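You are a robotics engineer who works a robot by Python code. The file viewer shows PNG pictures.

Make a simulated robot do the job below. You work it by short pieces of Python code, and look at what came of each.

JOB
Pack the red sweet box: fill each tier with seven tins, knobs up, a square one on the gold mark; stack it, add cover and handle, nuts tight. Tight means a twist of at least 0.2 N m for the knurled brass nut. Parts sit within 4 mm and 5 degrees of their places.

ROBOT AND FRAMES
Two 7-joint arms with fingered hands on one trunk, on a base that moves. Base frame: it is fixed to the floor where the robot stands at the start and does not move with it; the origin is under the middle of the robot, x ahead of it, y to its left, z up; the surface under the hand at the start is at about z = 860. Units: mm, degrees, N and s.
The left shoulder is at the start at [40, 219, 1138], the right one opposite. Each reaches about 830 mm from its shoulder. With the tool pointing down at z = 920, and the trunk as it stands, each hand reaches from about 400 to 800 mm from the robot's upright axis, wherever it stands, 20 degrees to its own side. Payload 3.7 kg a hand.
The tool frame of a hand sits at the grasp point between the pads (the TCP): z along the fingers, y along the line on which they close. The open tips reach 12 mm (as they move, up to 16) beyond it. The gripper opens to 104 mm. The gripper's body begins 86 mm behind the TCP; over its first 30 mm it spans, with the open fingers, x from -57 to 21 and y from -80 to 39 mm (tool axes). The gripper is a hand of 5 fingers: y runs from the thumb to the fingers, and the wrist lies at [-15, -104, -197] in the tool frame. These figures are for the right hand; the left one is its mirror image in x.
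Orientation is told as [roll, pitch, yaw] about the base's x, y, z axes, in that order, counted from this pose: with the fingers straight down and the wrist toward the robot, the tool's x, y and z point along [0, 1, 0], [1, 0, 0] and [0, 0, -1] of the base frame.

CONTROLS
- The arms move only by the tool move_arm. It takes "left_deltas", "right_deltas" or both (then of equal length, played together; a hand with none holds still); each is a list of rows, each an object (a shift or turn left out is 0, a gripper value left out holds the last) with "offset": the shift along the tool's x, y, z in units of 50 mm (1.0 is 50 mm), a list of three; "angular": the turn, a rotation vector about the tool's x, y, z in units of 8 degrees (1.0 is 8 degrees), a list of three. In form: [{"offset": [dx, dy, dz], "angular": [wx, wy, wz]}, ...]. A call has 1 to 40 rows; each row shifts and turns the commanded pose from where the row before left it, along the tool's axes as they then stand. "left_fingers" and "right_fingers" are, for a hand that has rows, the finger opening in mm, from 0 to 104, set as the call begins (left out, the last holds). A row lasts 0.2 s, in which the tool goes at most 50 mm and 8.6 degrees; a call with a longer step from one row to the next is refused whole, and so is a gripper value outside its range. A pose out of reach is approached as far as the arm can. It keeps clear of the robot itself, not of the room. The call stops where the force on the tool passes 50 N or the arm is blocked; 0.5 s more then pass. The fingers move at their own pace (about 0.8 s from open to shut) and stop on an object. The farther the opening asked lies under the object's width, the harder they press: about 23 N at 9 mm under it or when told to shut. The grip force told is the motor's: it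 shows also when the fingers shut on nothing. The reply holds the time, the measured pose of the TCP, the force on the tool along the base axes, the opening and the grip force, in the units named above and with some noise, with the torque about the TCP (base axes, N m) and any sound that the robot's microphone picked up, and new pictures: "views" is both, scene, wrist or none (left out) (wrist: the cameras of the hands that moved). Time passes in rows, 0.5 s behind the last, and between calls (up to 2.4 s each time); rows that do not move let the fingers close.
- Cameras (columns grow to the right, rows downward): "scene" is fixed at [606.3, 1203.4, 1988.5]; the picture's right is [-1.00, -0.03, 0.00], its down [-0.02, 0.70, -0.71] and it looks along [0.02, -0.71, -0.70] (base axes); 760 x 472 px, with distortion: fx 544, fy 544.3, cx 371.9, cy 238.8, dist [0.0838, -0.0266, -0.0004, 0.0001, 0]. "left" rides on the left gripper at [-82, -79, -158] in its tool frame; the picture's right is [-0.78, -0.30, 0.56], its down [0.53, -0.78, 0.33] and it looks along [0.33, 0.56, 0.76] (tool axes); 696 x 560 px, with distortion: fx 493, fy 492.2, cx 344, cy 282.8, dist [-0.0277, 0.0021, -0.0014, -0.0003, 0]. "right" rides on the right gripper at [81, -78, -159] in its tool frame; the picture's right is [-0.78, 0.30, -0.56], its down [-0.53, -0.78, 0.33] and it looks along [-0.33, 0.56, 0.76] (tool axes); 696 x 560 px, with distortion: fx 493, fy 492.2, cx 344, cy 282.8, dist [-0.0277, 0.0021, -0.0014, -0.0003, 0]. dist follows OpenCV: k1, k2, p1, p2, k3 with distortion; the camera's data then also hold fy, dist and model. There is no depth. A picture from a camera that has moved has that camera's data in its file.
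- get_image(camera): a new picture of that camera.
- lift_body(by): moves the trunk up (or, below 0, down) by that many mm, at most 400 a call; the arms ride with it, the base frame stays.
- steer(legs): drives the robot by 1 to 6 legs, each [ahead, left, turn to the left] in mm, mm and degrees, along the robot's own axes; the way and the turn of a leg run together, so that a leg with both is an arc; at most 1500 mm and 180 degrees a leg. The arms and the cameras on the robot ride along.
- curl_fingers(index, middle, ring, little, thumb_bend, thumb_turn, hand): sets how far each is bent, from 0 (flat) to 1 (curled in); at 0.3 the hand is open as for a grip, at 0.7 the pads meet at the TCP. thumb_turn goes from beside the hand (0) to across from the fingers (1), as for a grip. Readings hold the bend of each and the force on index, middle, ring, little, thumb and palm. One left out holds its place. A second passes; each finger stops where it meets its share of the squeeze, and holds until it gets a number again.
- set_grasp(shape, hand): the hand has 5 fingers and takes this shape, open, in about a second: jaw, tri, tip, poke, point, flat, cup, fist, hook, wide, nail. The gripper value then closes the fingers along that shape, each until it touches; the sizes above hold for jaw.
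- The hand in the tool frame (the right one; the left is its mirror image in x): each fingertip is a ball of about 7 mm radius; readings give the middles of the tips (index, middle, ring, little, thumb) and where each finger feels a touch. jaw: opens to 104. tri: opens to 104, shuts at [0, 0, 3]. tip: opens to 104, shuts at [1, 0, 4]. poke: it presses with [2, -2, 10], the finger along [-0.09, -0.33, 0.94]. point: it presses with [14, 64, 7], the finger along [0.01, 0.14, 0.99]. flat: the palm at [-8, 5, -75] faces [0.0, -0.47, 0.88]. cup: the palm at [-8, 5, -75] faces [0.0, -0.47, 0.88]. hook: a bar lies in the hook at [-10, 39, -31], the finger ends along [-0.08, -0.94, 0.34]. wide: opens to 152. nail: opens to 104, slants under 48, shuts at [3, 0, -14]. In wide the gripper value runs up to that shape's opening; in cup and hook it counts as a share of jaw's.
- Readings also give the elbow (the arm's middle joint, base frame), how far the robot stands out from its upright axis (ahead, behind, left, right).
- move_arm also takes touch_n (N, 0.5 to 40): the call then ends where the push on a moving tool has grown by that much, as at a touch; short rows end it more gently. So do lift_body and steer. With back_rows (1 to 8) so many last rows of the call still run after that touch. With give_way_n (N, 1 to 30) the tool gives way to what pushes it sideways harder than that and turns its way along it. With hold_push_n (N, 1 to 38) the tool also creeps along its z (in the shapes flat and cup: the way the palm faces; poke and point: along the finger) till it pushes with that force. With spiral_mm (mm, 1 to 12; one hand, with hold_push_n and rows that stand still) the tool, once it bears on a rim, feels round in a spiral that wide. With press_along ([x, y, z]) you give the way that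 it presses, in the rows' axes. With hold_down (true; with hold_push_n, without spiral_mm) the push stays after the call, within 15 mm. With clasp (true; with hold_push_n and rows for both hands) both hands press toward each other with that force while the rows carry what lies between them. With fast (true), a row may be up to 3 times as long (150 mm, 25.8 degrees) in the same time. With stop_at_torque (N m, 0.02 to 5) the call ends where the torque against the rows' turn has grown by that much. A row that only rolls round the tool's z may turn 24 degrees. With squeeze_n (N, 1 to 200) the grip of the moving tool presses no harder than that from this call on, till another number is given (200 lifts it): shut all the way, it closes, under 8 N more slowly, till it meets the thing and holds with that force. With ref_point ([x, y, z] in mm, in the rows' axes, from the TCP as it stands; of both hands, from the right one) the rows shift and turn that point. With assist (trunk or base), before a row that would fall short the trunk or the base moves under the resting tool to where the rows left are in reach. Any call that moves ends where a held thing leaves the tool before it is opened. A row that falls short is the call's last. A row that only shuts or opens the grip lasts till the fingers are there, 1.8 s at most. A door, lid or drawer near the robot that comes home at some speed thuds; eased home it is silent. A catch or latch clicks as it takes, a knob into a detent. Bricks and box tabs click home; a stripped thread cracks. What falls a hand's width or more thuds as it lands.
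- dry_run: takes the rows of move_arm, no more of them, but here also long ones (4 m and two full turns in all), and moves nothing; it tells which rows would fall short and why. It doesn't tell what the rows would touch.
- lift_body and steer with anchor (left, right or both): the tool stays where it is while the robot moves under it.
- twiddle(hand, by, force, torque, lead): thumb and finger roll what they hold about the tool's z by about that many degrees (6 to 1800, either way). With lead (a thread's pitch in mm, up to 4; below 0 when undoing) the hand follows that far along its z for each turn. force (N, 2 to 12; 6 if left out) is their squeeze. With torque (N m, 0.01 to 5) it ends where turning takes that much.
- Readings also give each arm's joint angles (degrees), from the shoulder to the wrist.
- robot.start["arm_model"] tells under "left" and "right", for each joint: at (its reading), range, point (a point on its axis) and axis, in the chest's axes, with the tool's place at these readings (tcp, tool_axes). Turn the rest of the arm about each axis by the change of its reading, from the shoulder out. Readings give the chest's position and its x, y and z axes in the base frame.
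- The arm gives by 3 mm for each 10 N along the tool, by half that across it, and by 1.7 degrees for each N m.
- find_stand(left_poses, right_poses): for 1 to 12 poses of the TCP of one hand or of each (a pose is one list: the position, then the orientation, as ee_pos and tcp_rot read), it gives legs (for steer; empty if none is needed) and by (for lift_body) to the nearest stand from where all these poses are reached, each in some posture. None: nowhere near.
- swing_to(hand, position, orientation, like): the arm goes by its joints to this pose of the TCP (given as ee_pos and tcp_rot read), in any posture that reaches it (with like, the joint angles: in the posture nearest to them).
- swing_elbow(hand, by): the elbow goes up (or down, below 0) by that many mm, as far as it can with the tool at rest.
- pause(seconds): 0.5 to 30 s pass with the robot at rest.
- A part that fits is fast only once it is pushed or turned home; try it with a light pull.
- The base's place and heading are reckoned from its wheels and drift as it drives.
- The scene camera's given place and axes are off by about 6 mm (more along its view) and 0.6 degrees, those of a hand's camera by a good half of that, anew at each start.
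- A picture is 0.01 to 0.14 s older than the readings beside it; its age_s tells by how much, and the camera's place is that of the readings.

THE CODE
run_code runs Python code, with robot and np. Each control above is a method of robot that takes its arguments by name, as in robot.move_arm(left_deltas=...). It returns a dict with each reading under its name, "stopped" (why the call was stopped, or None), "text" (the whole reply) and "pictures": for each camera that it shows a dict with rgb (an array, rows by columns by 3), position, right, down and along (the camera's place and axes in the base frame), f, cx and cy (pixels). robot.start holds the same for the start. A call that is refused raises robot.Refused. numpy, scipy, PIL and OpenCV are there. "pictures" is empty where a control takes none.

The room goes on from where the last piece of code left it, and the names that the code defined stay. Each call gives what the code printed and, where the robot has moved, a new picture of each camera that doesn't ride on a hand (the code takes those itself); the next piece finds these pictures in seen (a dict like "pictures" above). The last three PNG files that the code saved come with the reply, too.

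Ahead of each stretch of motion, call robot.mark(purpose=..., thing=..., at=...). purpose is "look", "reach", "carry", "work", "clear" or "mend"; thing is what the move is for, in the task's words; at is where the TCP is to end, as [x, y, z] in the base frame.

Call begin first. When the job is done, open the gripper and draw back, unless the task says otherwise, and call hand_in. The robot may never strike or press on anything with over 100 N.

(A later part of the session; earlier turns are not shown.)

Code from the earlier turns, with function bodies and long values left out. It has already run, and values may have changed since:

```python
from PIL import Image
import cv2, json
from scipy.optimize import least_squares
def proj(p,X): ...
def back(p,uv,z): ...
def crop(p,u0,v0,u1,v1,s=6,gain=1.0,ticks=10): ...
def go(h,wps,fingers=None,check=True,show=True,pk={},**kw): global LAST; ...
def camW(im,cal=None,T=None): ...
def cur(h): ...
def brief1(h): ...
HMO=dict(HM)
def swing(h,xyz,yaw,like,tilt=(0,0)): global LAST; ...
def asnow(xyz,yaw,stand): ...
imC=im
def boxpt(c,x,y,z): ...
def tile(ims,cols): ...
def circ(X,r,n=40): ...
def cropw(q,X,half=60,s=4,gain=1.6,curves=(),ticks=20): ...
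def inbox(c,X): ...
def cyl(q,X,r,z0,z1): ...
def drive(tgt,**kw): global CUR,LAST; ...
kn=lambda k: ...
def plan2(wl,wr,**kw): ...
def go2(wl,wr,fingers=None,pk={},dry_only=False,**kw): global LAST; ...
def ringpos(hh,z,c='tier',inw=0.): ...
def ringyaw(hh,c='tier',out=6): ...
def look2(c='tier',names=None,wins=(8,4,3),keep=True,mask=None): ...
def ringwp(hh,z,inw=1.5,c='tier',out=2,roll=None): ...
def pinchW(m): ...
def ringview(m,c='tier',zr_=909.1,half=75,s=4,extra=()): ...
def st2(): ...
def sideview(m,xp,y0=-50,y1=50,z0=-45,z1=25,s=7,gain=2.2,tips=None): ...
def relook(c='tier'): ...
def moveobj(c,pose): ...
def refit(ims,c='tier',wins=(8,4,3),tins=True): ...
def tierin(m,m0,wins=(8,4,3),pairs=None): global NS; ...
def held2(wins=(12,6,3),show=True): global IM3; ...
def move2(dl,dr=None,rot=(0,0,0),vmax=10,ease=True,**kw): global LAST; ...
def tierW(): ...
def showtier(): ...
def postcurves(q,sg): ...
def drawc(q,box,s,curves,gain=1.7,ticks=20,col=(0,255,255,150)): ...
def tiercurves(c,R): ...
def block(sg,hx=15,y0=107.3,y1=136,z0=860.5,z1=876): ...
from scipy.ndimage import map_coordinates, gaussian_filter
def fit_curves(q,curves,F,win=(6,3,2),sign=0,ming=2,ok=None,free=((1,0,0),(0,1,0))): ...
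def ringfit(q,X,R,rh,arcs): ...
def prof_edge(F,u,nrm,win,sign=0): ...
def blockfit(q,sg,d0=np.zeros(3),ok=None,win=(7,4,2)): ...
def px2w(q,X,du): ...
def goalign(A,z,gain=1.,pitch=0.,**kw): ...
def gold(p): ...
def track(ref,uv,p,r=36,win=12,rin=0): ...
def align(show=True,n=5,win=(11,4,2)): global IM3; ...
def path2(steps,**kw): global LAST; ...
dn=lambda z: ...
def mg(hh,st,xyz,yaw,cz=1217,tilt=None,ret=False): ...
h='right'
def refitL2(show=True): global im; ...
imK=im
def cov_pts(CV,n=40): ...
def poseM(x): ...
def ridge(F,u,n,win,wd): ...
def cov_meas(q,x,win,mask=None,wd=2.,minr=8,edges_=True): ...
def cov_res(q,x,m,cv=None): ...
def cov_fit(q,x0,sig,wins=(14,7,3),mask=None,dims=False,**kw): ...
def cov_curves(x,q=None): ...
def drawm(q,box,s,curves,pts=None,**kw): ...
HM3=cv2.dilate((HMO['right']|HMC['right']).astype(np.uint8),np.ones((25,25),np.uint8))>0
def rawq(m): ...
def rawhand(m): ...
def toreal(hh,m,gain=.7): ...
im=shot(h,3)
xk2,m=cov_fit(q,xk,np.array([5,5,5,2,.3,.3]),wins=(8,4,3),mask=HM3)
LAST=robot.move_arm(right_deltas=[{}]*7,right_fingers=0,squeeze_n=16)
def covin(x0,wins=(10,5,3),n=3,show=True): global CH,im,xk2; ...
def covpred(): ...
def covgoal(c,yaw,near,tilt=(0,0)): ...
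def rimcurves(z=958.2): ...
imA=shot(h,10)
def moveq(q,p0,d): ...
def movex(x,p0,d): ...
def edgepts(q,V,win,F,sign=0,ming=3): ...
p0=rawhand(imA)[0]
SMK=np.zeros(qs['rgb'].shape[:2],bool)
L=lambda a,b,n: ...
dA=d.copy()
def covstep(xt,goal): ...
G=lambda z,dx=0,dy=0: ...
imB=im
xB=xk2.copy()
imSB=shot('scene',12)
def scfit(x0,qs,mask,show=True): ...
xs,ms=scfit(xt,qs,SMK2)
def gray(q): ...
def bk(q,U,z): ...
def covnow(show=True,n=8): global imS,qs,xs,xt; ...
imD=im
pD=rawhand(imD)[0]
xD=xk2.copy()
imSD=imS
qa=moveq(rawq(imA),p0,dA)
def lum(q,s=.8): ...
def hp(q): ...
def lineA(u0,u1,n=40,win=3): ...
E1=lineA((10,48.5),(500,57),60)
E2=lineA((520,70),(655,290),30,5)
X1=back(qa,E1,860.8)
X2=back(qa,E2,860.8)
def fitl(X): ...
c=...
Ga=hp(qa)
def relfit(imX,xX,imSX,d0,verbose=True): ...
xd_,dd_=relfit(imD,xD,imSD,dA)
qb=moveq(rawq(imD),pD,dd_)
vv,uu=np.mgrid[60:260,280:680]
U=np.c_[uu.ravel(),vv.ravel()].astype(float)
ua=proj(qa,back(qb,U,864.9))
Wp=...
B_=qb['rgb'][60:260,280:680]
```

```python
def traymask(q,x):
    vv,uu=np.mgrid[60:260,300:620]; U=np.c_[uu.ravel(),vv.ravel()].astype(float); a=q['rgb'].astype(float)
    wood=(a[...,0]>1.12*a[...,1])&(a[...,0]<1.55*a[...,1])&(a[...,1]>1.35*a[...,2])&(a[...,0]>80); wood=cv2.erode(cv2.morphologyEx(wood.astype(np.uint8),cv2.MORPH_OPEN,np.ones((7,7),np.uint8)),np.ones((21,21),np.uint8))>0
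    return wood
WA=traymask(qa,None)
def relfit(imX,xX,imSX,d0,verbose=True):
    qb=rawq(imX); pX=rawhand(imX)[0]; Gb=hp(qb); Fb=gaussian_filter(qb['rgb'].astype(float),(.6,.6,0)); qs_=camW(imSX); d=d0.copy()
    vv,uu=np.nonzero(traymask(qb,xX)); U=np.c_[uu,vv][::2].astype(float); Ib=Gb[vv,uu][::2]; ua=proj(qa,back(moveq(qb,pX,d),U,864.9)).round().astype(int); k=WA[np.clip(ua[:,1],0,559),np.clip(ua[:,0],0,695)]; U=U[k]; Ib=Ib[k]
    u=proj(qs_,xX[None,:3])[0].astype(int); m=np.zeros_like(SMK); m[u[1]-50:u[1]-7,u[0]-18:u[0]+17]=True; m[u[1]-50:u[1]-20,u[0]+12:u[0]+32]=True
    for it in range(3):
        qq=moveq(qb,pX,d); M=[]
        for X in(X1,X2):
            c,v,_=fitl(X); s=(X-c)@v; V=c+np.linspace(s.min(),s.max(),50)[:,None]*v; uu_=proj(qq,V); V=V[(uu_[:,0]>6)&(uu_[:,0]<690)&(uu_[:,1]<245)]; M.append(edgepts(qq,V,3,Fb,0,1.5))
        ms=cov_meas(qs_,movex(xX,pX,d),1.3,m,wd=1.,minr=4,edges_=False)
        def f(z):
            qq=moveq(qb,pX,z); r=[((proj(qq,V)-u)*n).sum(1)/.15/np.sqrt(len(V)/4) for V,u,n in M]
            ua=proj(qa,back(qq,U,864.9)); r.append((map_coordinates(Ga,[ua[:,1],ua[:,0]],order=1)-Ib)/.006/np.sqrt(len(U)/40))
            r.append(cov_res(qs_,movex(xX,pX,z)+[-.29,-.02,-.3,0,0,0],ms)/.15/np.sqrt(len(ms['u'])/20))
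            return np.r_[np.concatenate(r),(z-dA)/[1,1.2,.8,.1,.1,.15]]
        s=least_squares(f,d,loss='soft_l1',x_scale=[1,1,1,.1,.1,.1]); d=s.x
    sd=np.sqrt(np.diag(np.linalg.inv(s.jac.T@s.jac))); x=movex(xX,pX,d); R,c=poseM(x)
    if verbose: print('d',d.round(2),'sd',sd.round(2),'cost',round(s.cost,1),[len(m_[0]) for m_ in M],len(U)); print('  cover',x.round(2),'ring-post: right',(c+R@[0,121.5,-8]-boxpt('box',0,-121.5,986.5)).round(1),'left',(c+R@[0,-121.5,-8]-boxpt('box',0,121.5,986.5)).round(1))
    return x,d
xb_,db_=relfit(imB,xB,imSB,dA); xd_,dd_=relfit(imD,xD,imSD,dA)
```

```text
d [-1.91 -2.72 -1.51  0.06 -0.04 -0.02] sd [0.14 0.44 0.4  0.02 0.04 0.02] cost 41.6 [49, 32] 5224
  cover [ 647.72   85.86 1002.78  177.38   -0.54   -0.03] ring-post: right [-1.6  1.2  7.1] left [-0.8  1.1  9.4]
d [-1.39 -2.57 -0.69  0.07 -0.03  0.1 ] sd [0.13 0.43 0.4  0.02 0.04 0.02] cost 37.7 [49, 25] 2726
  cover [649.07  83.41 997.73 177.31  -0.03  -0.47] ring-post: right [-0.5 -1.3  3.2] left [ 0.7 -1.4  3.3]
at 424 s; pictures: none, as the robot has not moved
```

```python
r=go(h,[covstep(xd_,G(997)),covstep(xd_,G(989.5))],pk=dict(vmax=2,wmax=1.,rad=.5),show=False,touch_n=3); brief1(h)
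def covnow2(show=True):
    global xe,de
    covnow(show); xe,de=relfit(im,xk2,imS,dd_)
covnow2()
```

```text
t 425.9  F [0.9, -1.0, -3.5] op 5.9 ff [15.6, 15.9, 0.1, 0.0, 15.9, 0.0] q [73, 60, -72, 96, 40, -98, 94] el [343, -17, 1181] []
  cover [650.1   87.17 992.62 177.58   0.65  -0.18] pts [60 45 41] med 0.1 out 0
  knob in tool [ 0.4 -2.6 15.3] tilt in tool [0.  4.5] yaw -140.98
  by readings [647.57  84.46 991.83 177.62   0.6   -0.11]
  scene: shift (z held) [0.32 1.05 0.11] pts 184 med 0.15 -> [647.89  85.51 991.83 177.73   0.6   -0.11]
   readings ring-post: right [-1.3 -0.4 -1.4] left [-1.5 -0.4 -3.9]
   scene ring-post: right [-0.3  0.3 -1.4] left [-1.2  0.3 -3.9]
d [-1.85 -2.02 -1.07  0.1  -0.01  0.06] sd [0.13 0.45 0.42 0.02 0.05 0.02] cost 40.9 [49, 24] 2571
  cover [648.25  85.17 991.55 177.64   0.55  -0.18] ring-post: right [-0.6  0.3 -1.8] left [-0.8  0.3 -4.1]
at 426 s; pictures: scene, a.png
```

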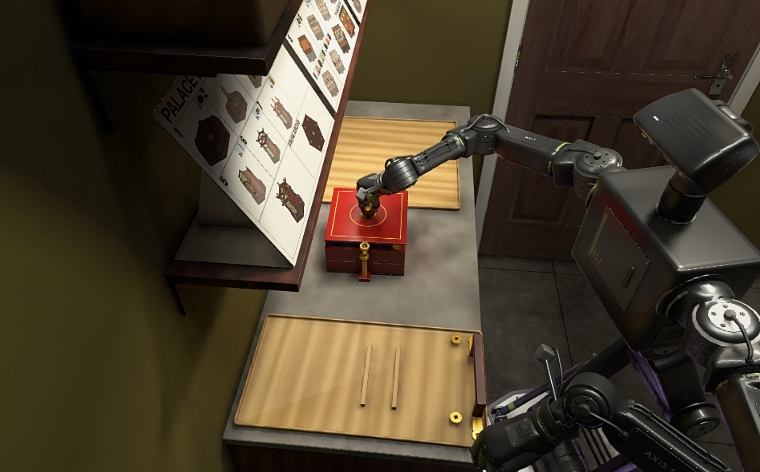

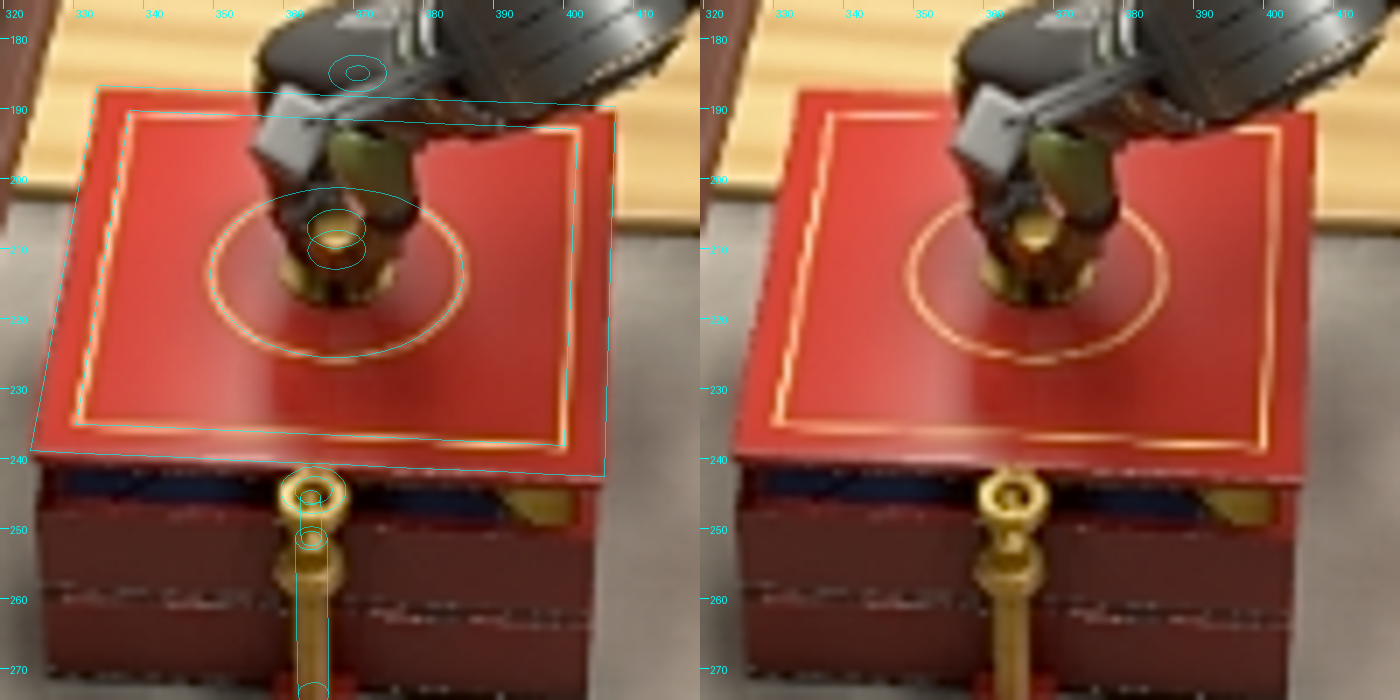

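```python
p,y,t=cur(h)
r=go(h,[(p+[.4,-.1,-4],y,t)],pk=dict(vmax=2),show=False,touch_n=3); brief1(h); print(LAST['right_fingertips'],LAST['right_touch'],LAST['right_moment'])
covnow2()
```

```text
t 427.2  F [-0.3, 0.0, -3.0] op 6.3 ff [15.1, 17.3, 0.0, 0.0, 16.0, 0.0] q [72, 60, -73, 96, 40, -98, 94] el [343, -16, 1181] []
[[8.9, 7.5, 4.5], [-9.7, 7.0, 3.9], [-25.1, -4.3, -65.4], [-37.4, -5.1, -71.0], [-0.5, -17.2, 2.4]] [[5.4, 5.0, 4.3], [-5.8, 5.3, 6.5], None, None, [1.3, -12.1, 2.1]] [-0.08, 0.0, 0.03]
  cover [649.99  87.45 987.94 177.63   2.66  -1.13] pts [59 45 40] med 0.1 out 0
  knob in tool [ 0.  -2.6 15.3] tilt in tool [2.  3.5] yaw -141.05
  by readings [647.46  84.75 987.15 177.64   2.62  -1.06]
  scene: shift (z held) [0.18 0.75 0.08] pts 181 med 0.14 -> [647.64  85.5  987.15 177.73   2.62  -1.06]
   readings ring-post: right [-1.4 -0.3 -1.8] left [ -1.8  -0.5 -12.9]
   scene ring-post: right [-0.6  0.1 -1.8] left [ -1.6  -0.1 -12.9]
d [-2.02 -2.54 -1.07  0.   -0.06  0.08] sd [0.13 0.43 0.4  0.02 0.04 0.02] cost 36.2 [49, 24] 2623
  cover [647.98  84.92 986.86 177.68   2.66  -1.07] ring-post: right [-0.8 -0.1 -2. ] left [ -1.4  -0.4 -13.3]
at 427 s; pictures: scene, a.png
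```

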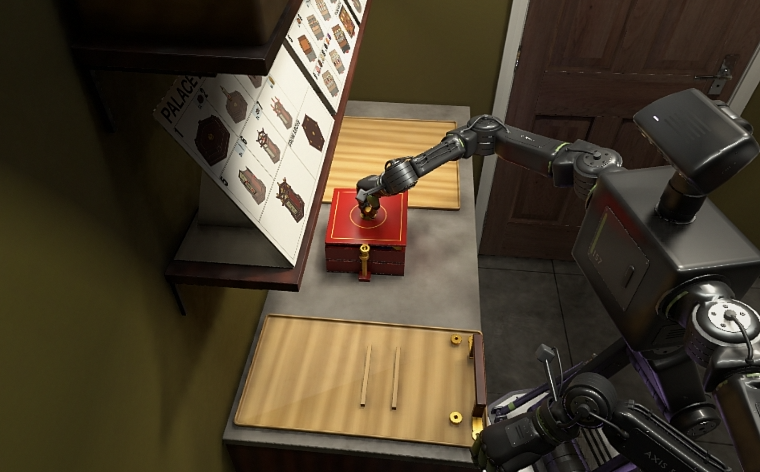

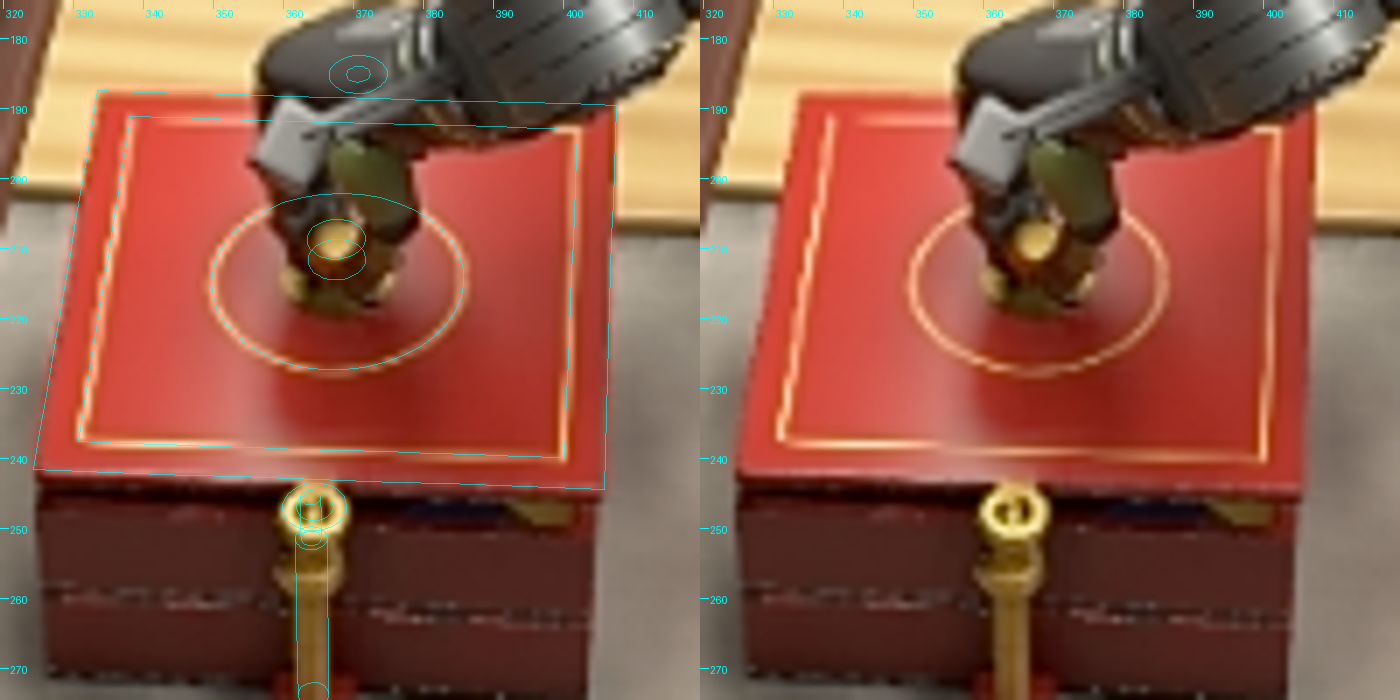

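```python
imE=im; xE=xk2.copy()
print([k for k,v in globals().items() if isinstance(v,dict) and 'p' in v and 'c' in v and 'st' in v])
a=drawc(rawq(imE),(425,270,495,340),10,cov_curves(xE),ticks=10,gain=2); b=crop(rawq(imE),425,270,495,340,10,2,ticks=10)
tile([a,b],2).save('/tmp/a.png')
tile([crop(imK['p'],0,0,696,560,1,1.3,ticks=50),crop(imC['p'],0,0,696,560,1,1.3,ticks=50)],2).save('/tmp/b.png')
```

```text
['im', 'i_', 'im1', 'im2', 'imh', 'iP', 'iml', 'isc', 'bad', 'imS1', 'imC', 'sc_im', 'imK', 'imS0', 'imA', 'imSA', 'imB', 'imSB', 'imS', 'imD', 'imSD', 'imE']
at 427 s; pictures: a.png, b.png
```

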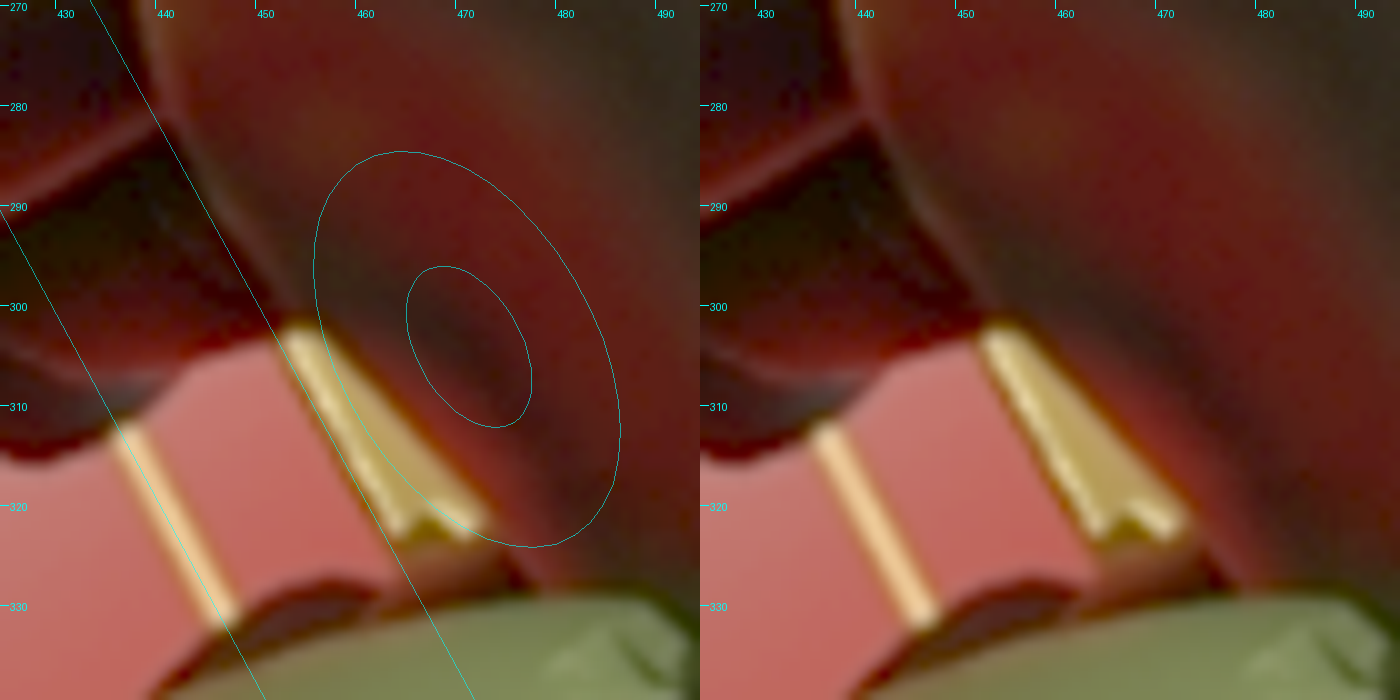

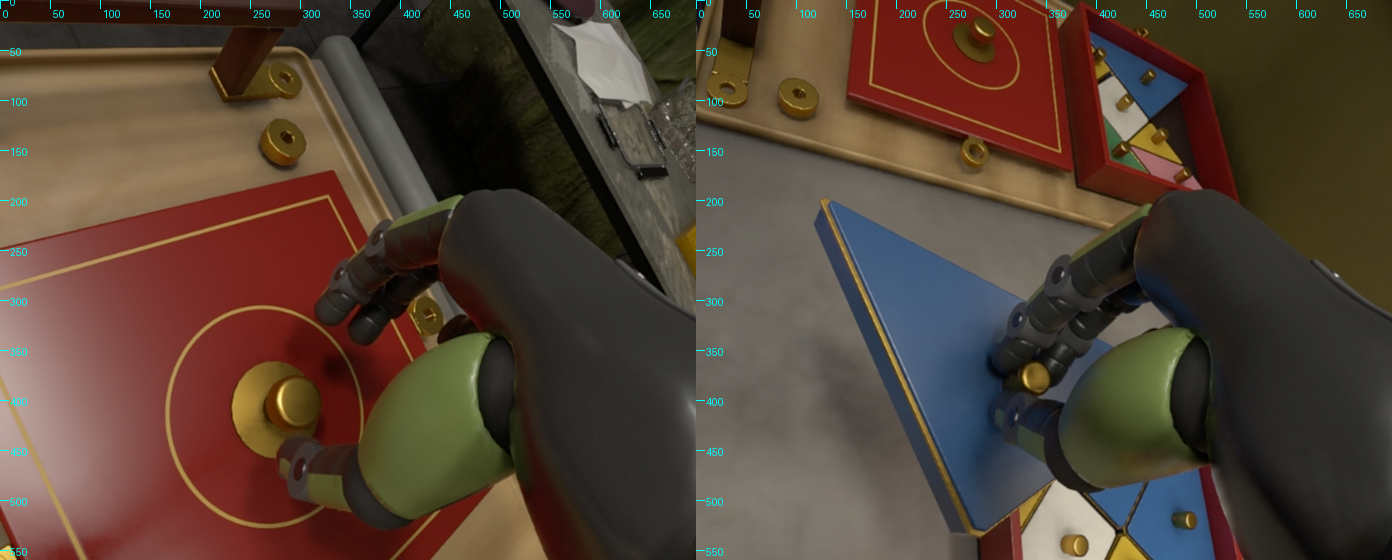

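```python
qc_=camW(imC); qk_=camW(imK)
mk_=np.ones((560,696),bool); mk_[:172,150:380]=False
xc_,mc_=cov_fit(qc_,np.array([572,519,883.5,-4,0,0]),np.array([10,10,3,3,.3,.3]),wins=(10,5,3,2),mask=mk_)
xk_,mk2=cov_fit(qk_,np.array([572,519,883.5,-4,0,0]),np.array([10,10,3,3,.3,.3]),wins=(14,7,3),mask=HMO)
def ringc(x,sg,zs,rh):
    R,c=poseM(x); return [circ((0,sg*121.5,z),r_)@R.T+c for z,r_ in [(zs[0],12),(zs[0],rh),(zs[1],12),(zs[1],rh)]]
a=drawc(qc_,(255,128,305,178),14,ringc(xc_,-1,(0,-8),6.7)+cov_curves(xc_)[4:8],ticks=10,gain=1.8); b=crop(qc_,255,128,305,178,14,1.8,ticks=10)
c=drawc(qk_,(400,290,450,340),14,ringc(xk_,1,(0,-8),4.7),ticks=10,gain=1.8); d_=crop(qk_,400,290,450,340,14,1.8,ticks=10)
tile([a,b,c,d_],2).save('/tmp/a.png')
```

```text
cover [570.08 521.8  882.9   -4.18  -0.22  -0.03] pts [102  63  37] med 0.11 out 3
Traceback (most recent call last):
  File "code237", line 4, in <module>
    xk_,mk2=cov_fit(qk_,np.array([572,519,883.5,-4,0,0]),np.array([10,10,3,3,.3,.3]),wins=(14,7,3),mask=HMO)
            ~~~~~~~^^^^^^^^^^^^^^^^^^^^^^^^^^^^^^^^^^^^^^^^^^^^^^^^^^^^^^^^^^^^^^^^^^^^^^^^^^^^^^^^^^^^^^^^^
  File "code214", line 32, in cov_fit
    m=cov_meas(q,x,w,mask,**kw)
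  File "code214", line 19, in cov_meas
    if mask is not None: ok&=~mask[np.clip(u[:,1],0,H-1).astype(int),np.clip(u[:,0],0,W-1).astype(int)]
                              ~~~~^^^^^^^^^^^^^^^^^^^^^^^^^^^^^^^^^^^^^^^^^^^^^^^^^^^^^^^^^^^^^^^^^^^^^
TypeError: unhashable type: 'numpy.ndarray'
at 427 s; pictures: none, as the robot has not moved
```

```python
xk_,mk2=cov_fit(qk_,np.array([572,519,883.5,-4,0,0]),np.array([10,10,3,3,.3,.3]),wins=(14,7,3),mask=HM3)
def ringc(x,sg,zs,rh):
    R,c=poseM(x); return [circ((0,sg*121.5,z),r_)@R.T+c for z,r_ in [(zs[0],12),(zs[0],rh),(zs[1],12),(zs[1],rh)]]
a=drawc(qc_,(255,128,305,178),14,ringc(xc_,-1,(0,-8),6.7)+cov_curves(xc_)[4:8],ticks=10,gain=1.8); b=crop(qc_,255,128,305,178,14,1.8,ticks=10)
c=drawc(qk_,(400,290,450,340),14,ringc(xk_,1,(0,-8),4.7),ticks=10,gain=1.8); d_=crop(qk_,400,290,450,340,14,1.8,ticks=10)
tile([a,b,c,d_],2).save('/tmp/a.png')
```

```text
cover [571.38 521.34 882.99  -4.14  -0.41   0.03] pts [63 48 49] med 0.07 out 0
at 427 s; pictures: a.png
```

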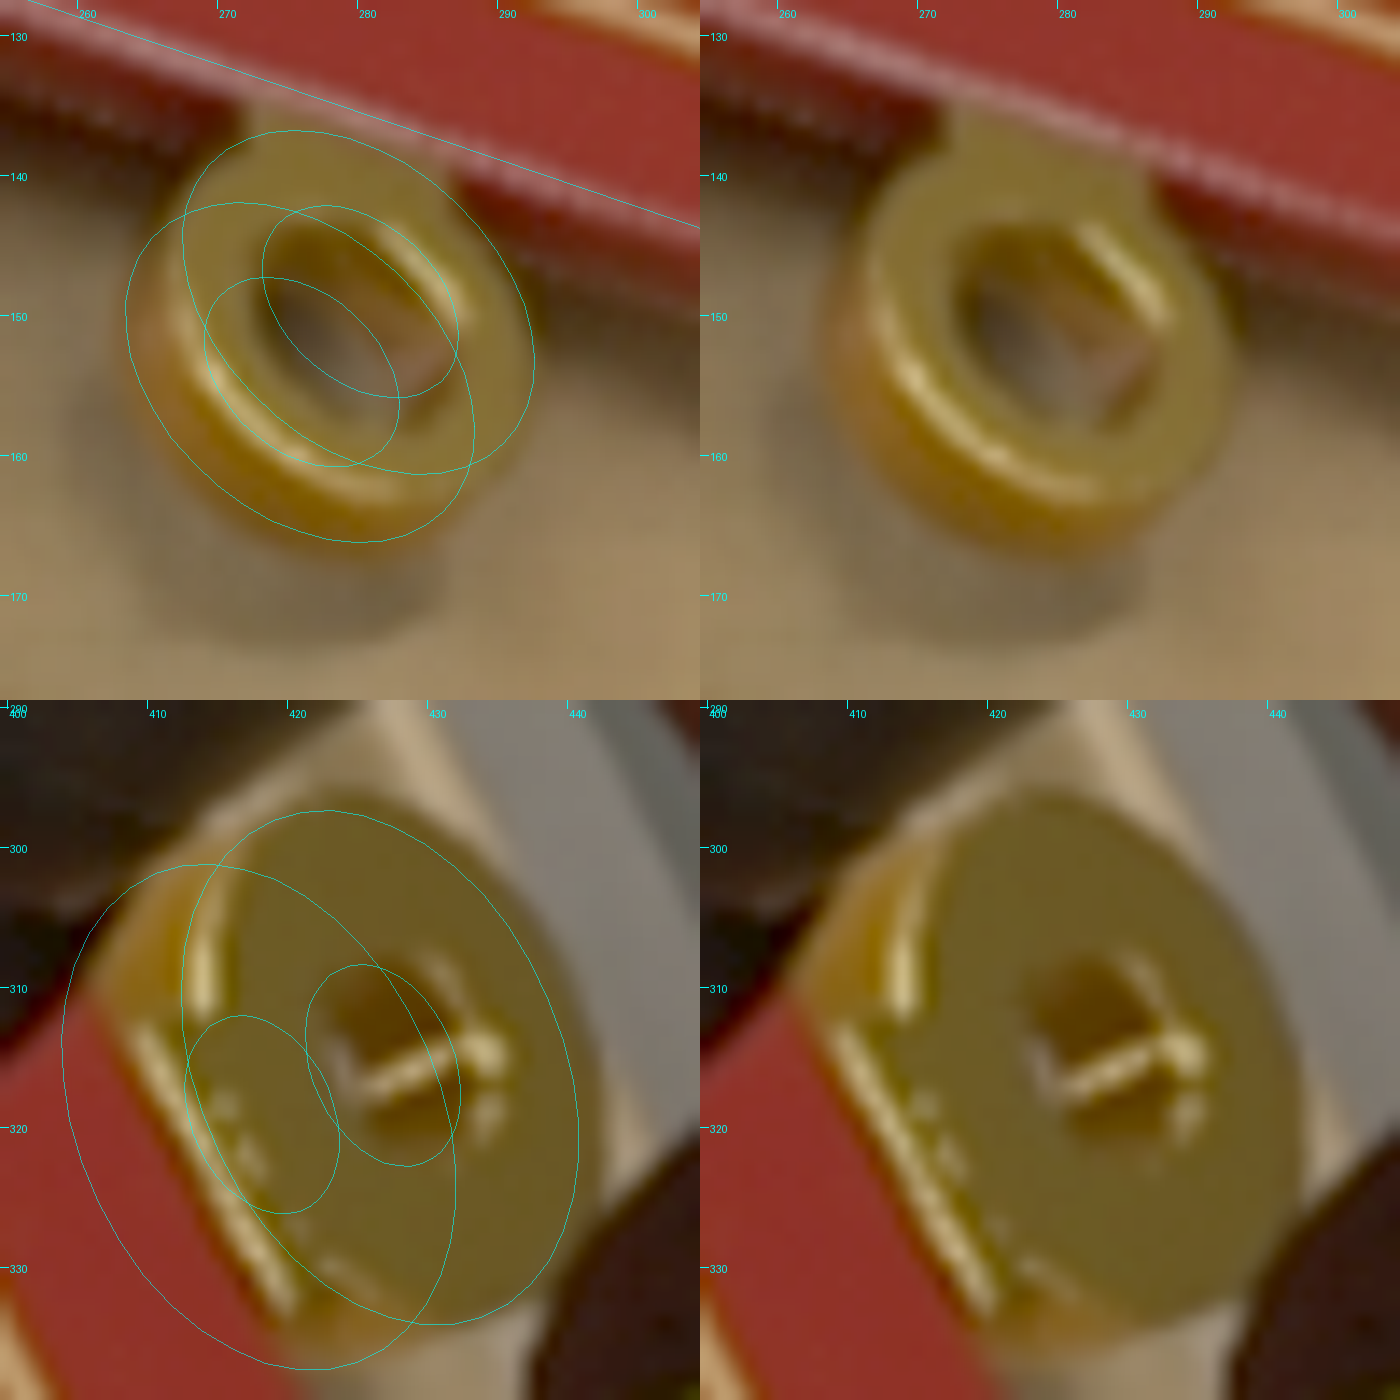

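```python
p,y,t=cur(h)
r=go(h,[(p+[1.2,-.1,-.6],y,t)],pk=dict(vmax=.8),show=False); brief1(h); print(LAST['right_fingertips'],LAST['right_touch'],LAST['right_moment'])
covnow2()
```

```text
t 428.0  F [-0.7, 0.3, -2.4] op 6.4 ff [14.8, 17.4, 0.1, 0.0, 16.0, 0.0] q [72, 60, -73, 95, 40, -98, 94] el [346, -18, 1182] []
[[8.9, 7.5, 4.5], [-9.7, 7.0, 3.9], [-25.1, -4.3, -65.4], [-37.4, -5.1, -71.0], [-0.5, -17.2, 2.4]] [[6.0, 4.7, 4.4], [-4.5, 5.2, 6.5], None, None, [1.5, -11.6, 3.0]] [-0.05, -0.03, 0.02]
  cover [650.3   87.07 988.23 176.99   3.13  -1.31] pts [59 44 40] med 0.11 out 0
  knob in tool [-0.  -2.6 15.3] tilt in tool [2.4 3.4] yaw -140.54
  by readings [647.77  84.37 987.44 177.     3.09  -1.23]
  scene: shift (z held) [0.97 2.19 0.19] pts 182 med 0.14 -> [648.73  86.56 987.44 177.19   3.09  -1.23]
   readings ring-post: right [-2.5 -0.6 -0.5] left [ -0.2  -1.1 -13.6]
   scene ring-post: right [-0.7  1.2 -0.5] left [  0.6   0.8 -13.6]
d [-1.18 -2.22 -2.19  0.02  0.02  0.16] sd [0.13 0.49 0.47 0.02 0.05 0.02] cost 37.2 [49, 24] 2566
  cover [649.11  84.85 986.04 177.11   3.11  -1.32] ring-post: right [-0.9 -0.1 -1.8] left [  0.9  -0.6 -15. ]
at 428 s; pictures: scene, a.png
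```

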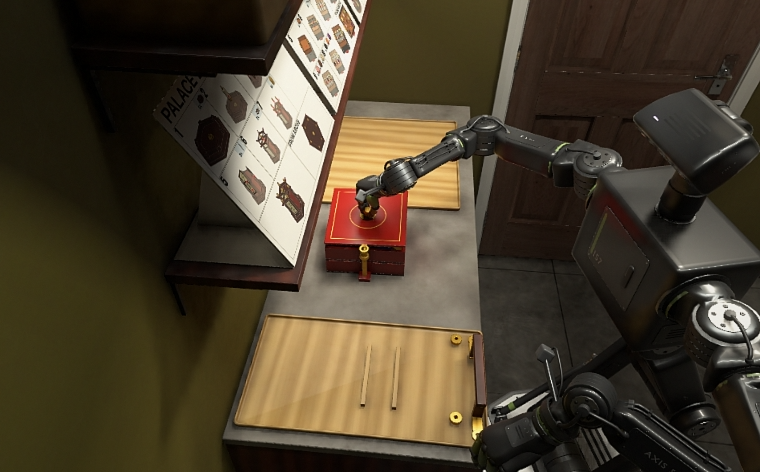

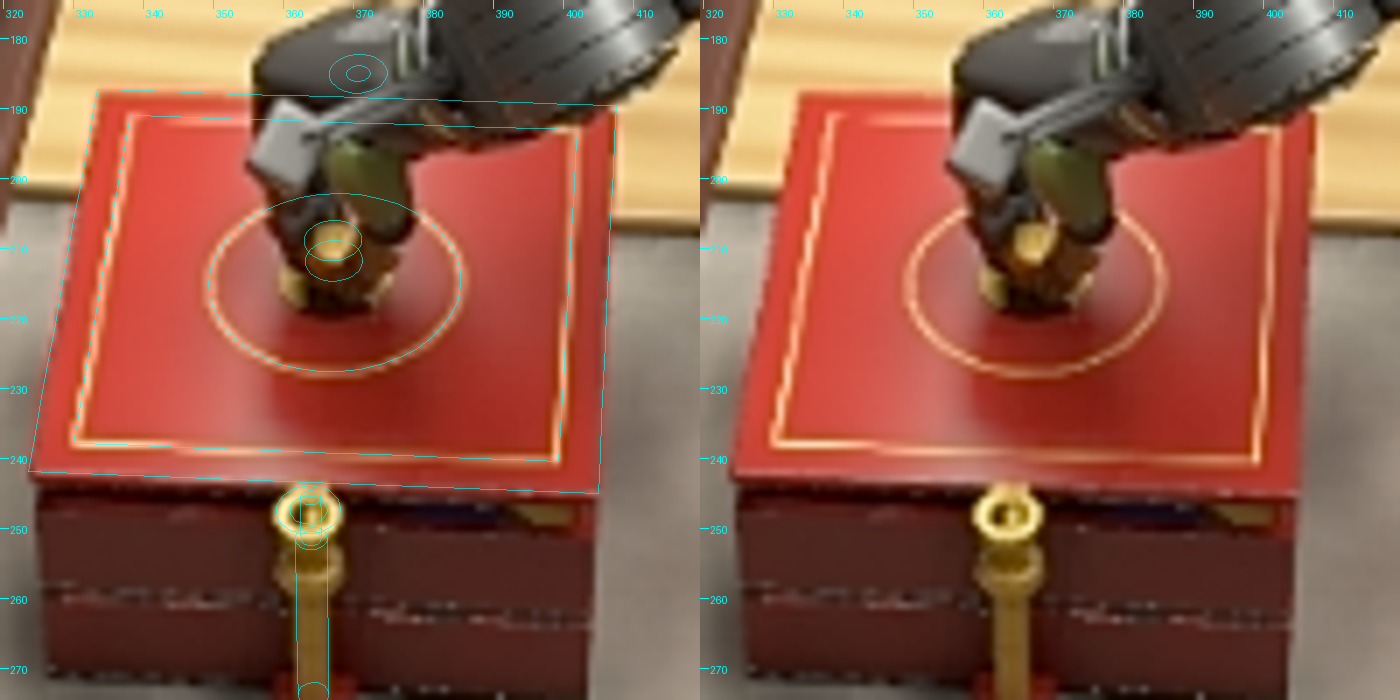

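```python
p,y,t=cur(h)
r=go(h,[(p+[.7,-1.1,0],y+.3,t),(p+[1.2,1.0,-.2],y+.6,t),(p+[1.4,0,-.4],y+.6,t)],pk=dict(vmax=.7,rad=.1,wmax=1),show=False); brief1(h); print(LAST['right_fingertips'],LAST['right_touch'],LAST['right_moment'])
covnow2()
```

```text
t 429.9  F [-1.2, -3.5, -3.8] op 7.2 ff [9.7, 10.9, 0.0, 0.1, 13.9, 0.0] q [72, 60, -72, 95, 40, -98, 94] el [346, -18, 1182] []
[[10.7, 7.6, 5.0], [-8.8, 7.9, 3.4], [-25.1, -4.3, -65.4], [-37.4, -5.1, -71.0], [1.4, -17.7, 2.3]] [[7.9, 5.2, 4.4], [-4.8, 6.0, 4.2], None, None, [1.1, -12.1, 2.7]] [-0.01, 0.01, -0.05]
  cover [652.34  86.4  986.67 176.79   2.46  -1.69] pts [60 44 41] med 0.13 out 0
  knob in tool [ 0.9 -2.3 15. ] tilt in tool [2.1 4. ] yaw -139.92
  by readings [649.81  83.69 985.88 176.8    2.42  -1.62]
  scene: shift (z held) [ 0.76 -0.06 -0.21] pts 181 med 0.14 -> [650.56  83.63 985.88 176.59   2.42  -1.62]
   readings ring-post: right [-0.9 -1.2 -3.5] left [  2.2  -1.6 -13.7]
   scene ring-post: right [-0.2 -1.6 -3.5] left [  3.6  -2.  -13.7]
d [-1.43 -2.84 -0.67  0.05 -0.11  0.08] sd [0.14 0.43 0.4  0.02 0.04 0.02] cost 43.2 [49, 24] 2472
  cover [650.93  83.57 985.99 176.84   2.41  -1.59] ring-post: right [ 0.3 -1.4 -3.4] left [  3.3  -1.7 -13.6]
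at 430 s; pictures: scene, a.png
```

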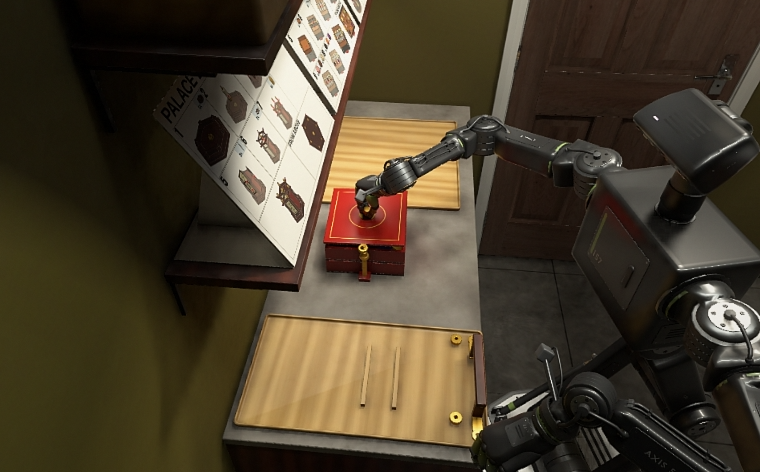

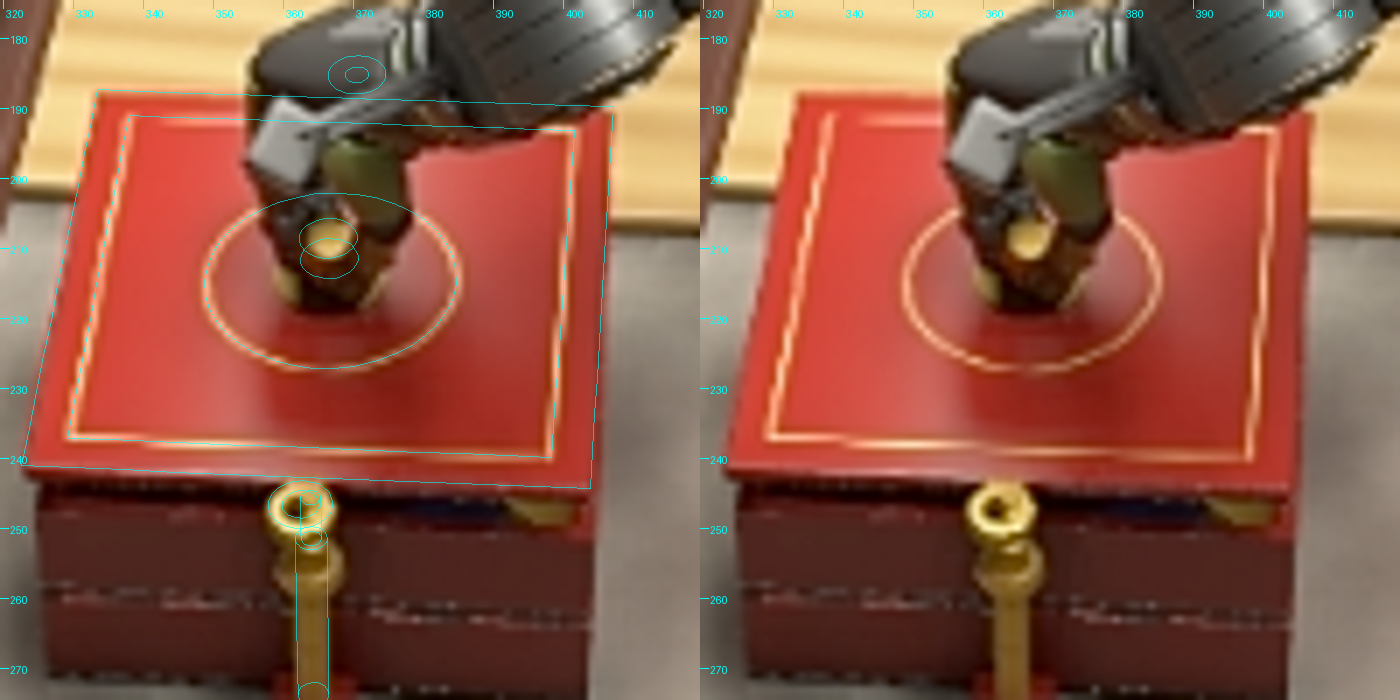

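```python
g=covstep(xe,np.r_[649.0,82.3,980,177.5,0,0]); print(cur(h),g)
r=go(h,[g],pk=dict(vmax=1.6,wmax=.7),show=False,touch_n=5); brief1(h); print(LAST['right_fingertips'],LAST['right_touch'],LAST['right_moment'])
covnow2()
```

```text
(array([ 650.93927439,   86.14956464, 1001.71259201]), np.float64(-52.90505910759903), array([-0.65213929, -5.08894058,  0.        ])) (array([648.51021173,  84.23458671, 995.80199921]), np.float64(-52.3621918940557), array([ 2.11545642, -4.27430166,  0.        ]))
 t 431.6  F [-0.5, -1.7, -1.9] op 5.2 ff [9.2, 16.1, 0.0, 0.1, 13.7, 0.0] q [70, 62, -72, 97, 40, -94, 96] el [336, -28, 1181] []
[[13.1, 3.5, 3.7], [-7.3, 6.8, 4.5], [-25.1, -4.3, -65.4], [-37.4, -5.1, -71.0], [1.0, -17.0, 3.1]] [[10.2, 3.4, 1.8], [-5.0, 4.9, 6.6], None, None, [1.1, -11.7, 2.3]] [-0.09, -0.01, -0.05]
  cover [650.94  86.27 980.6  177.7    2.35   0.28] pts [59 44 40] med 0.11 out 0
  knob in tool [ 0.4 -2.4 15.8] tilt in tool [3.6 2.3] yaw -140.26
  by readings [648.41  83.57 979.81 177.75   2.31   0.35]
  scene: shift (z held) [ 0.08  0.84 -0.04] pts 179 med 0.12 -> [648.49  84.41 979.81 177.71   2.31   0.35]
   readings ring-post: right [-0.1 -1.5 -9.8] left [ -0.8  -1.6 -19.6]
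   scene ring-post: right [ 0.3 -0.9 -9.8] left [ -0.5  -1.1 -19.6]
d [-2.12 -2.34 -1.07 -0.   -0.04  0.03] sd [0.13 0.4  0.37 0.02 0.04 0.02] cost 39.6 [50, 25] 3255
  cover [648.83  83.93 979.52 177.73   2.36   0.32] ring-post: right [  0.3  -1.1 -10. ] left [ -0.4  -1.3 -20. ]
at 432 s; pictures: scene, a.png
```

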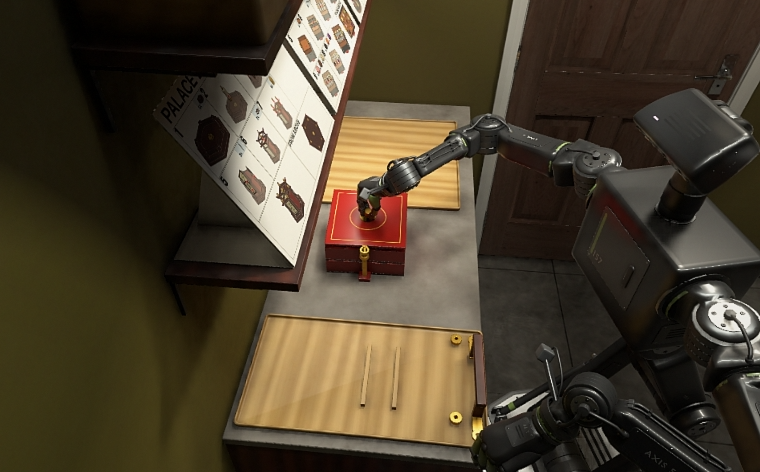

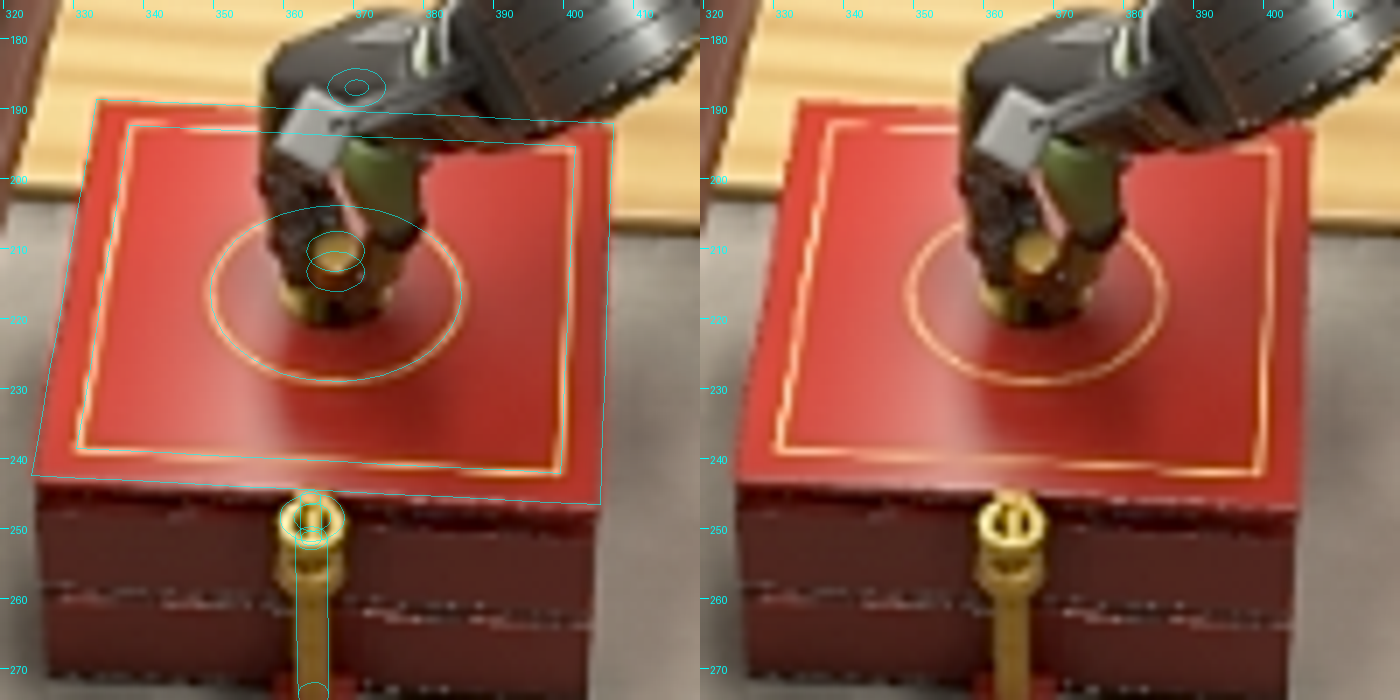

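```python
p,y,t=cur(h)
r=go(h,[(p+[0,-1.,-1.5],y,t),(p+[0,-1.,-15],y,t)],pk=dict(vmax=2.2,rad=.5),show=False,touch_n=4); brief1(h); print(LAST['right_fingertips'],LAST['right_touch'],LAST['right_moment'])
covnow2()
```

```text
t 434.0 STOP stopped in row 9 (right hand): the force on the tool changed by as much as was asked; the  F [1.1, 2.0, -1.7] op 5.6 ff [23.1, 21.7, 0.0, 0.0, 17.1, 0.0] q [69, 62, -72, 97, 39, -93, 96] el [335, -24, 1174] []
[[8.8, 3.5, 4.6], [-9.8, 9.6, 5.0], [-25.1, -4.3, -65.4], [-37.4, -5.1, -71.0], [-2.1, -15.9, 1.2]] [[6.3, 4.4, 1.0], [-6.0, 6.8, 7.1], None, None, [-0.7, -11.9, 3.1]] [-0.09, 0.05, 0.06]
  cover [650.04  83.6  968.8  177.72  -1.93  -0.04] pts [62 43 40] med 0.13 out 1
  knob in tool [-2.8 -1.8 15.6] tilt in tool [1.  5.9] yaw -140.11
  by readings [647.51  80.9  968.01 177.76  -1.97   0.03]
  scene: shift (z held) [ 1.4   1.31 -0.51] pts 186 med 0.15 -> [648.91  82.21 968.01 177.26  -1.97   0.03]
   readings ring-post: right [ -1.   -3.6 -30.7] left [ -1.8  -3.7 -22.3]
   scene ring-post: right [ -0.2  -2.5 -30.7] left [  0.9  -2.7 -22.3]
d [-0.73 -2.86 -2.12  0.05  0.11  0.08] sd [0.14 0.4  0.38 0.02 0.04 0.02] cost 47.8 [50, 25] 4007
  cover [649.28  80.75 966.68 177.8   -1.97  -0.15] ring-post: right [  0.8  -3.7 -32. ] left [ -0.1  -3.8 -23.6]
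at 434 s; pictures: scene, a.png
```

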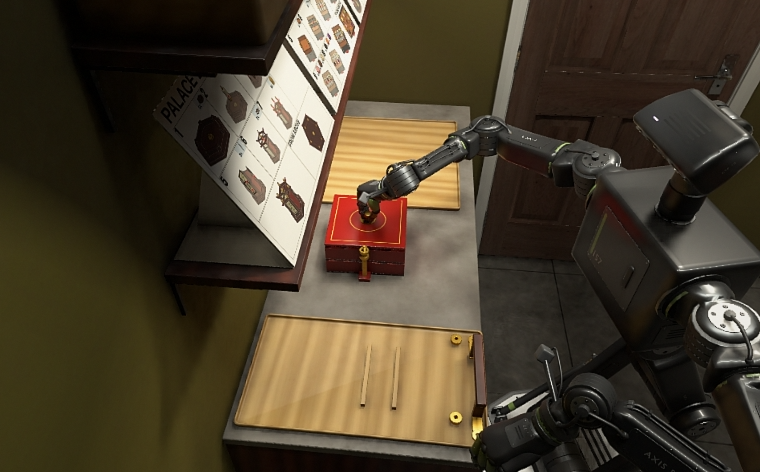

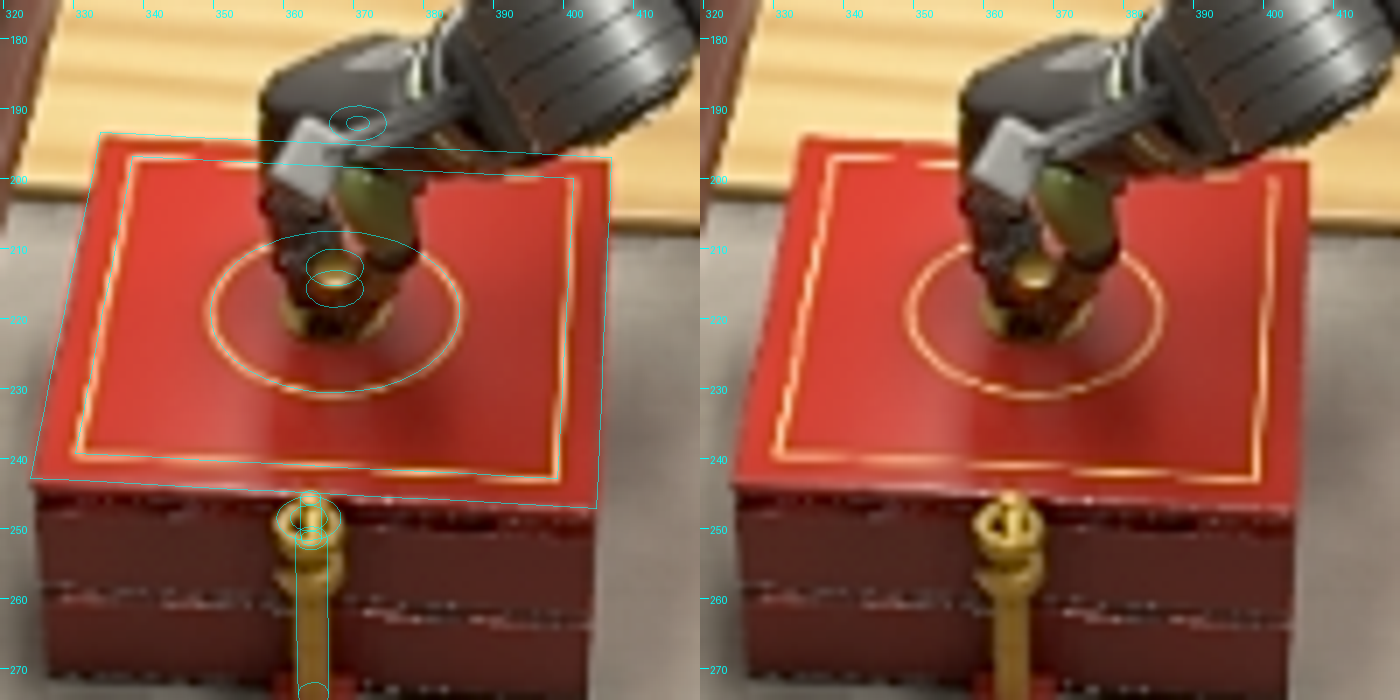

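```python
p,y,t=cur(h); print(p,y,t)
r=go(h,[(p+[-.3,2.6,-.5],y,t)],pk=dict(vmax=.7),show=False); brief1(h); print(LAST['right_fingertips'],LAST['right_touch'],LAST['right_moment'])
covnow2()
```

```text
[651.98690904  83.90828441 984.5       ] -52.20950744468867 [ 2.2956793  -4.30115334  0.        ]
 t 435.2  F [1.2, -0.2, -0.8] op 6.4 ff [16.5, 18.4, 0.0, 0.0, 14.3, 0.0] q [69, 62, -72, 97, 39, -93, 96] el [335, -24, 1174] []
[[9.0, 3.7, 2.8], [-7.2, 10.1, 5.2], [-25.1, -4.3, -65.4], [-37.4, -5.1, -71.0], [-0.4, -16.1, 1.9]] [[6.5, 2.7, 3.0], [-5.2, 7.5, 7.8], None, None, [-0.9, -11.3, 2.2]] [-0.12, 0.01, 0.06]
  cover [648.79  83.2  968.76 177.76  -2.11  -0.23] pts [60 44 40] med 0.13 out 1
  knob in tool [-1.7 -2.  15.6] tilt in tool [0.8 6.1] yaw -140.07
  by readings [646.26  80.5  967.97 177.81  -2.16  -0.16]
  scene: shift (z held) [ 1.08  2.02 -0.06] pts 185 med 0.15 -> [647.34  82.52 967.97 177.75  -2.16  -0.16]
   readings ring-post: right [ -2.2  -3.9 -31.1] left [ -3.1  -4.1 -22. ]
   scene ring-post: right [ -0.8  -2.2 -31.1] left [ -1.8  -2.3 -22. ]
d [-1.14 -1.04 -1.02 -0.03 -0.06  0.09] sd [0.14 0.38 0.35 0.02 0.04 0.02] cost 44.0 [50, 25] 4061
  cover [647.67  82.15 967.74 177.86  -2.09  -0.17] ring-post: right [ -0.7  -2.3 -31.2] left [ -1.8  -2.4 -22.3]
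at 435 s; pictures: scene, a.png
```

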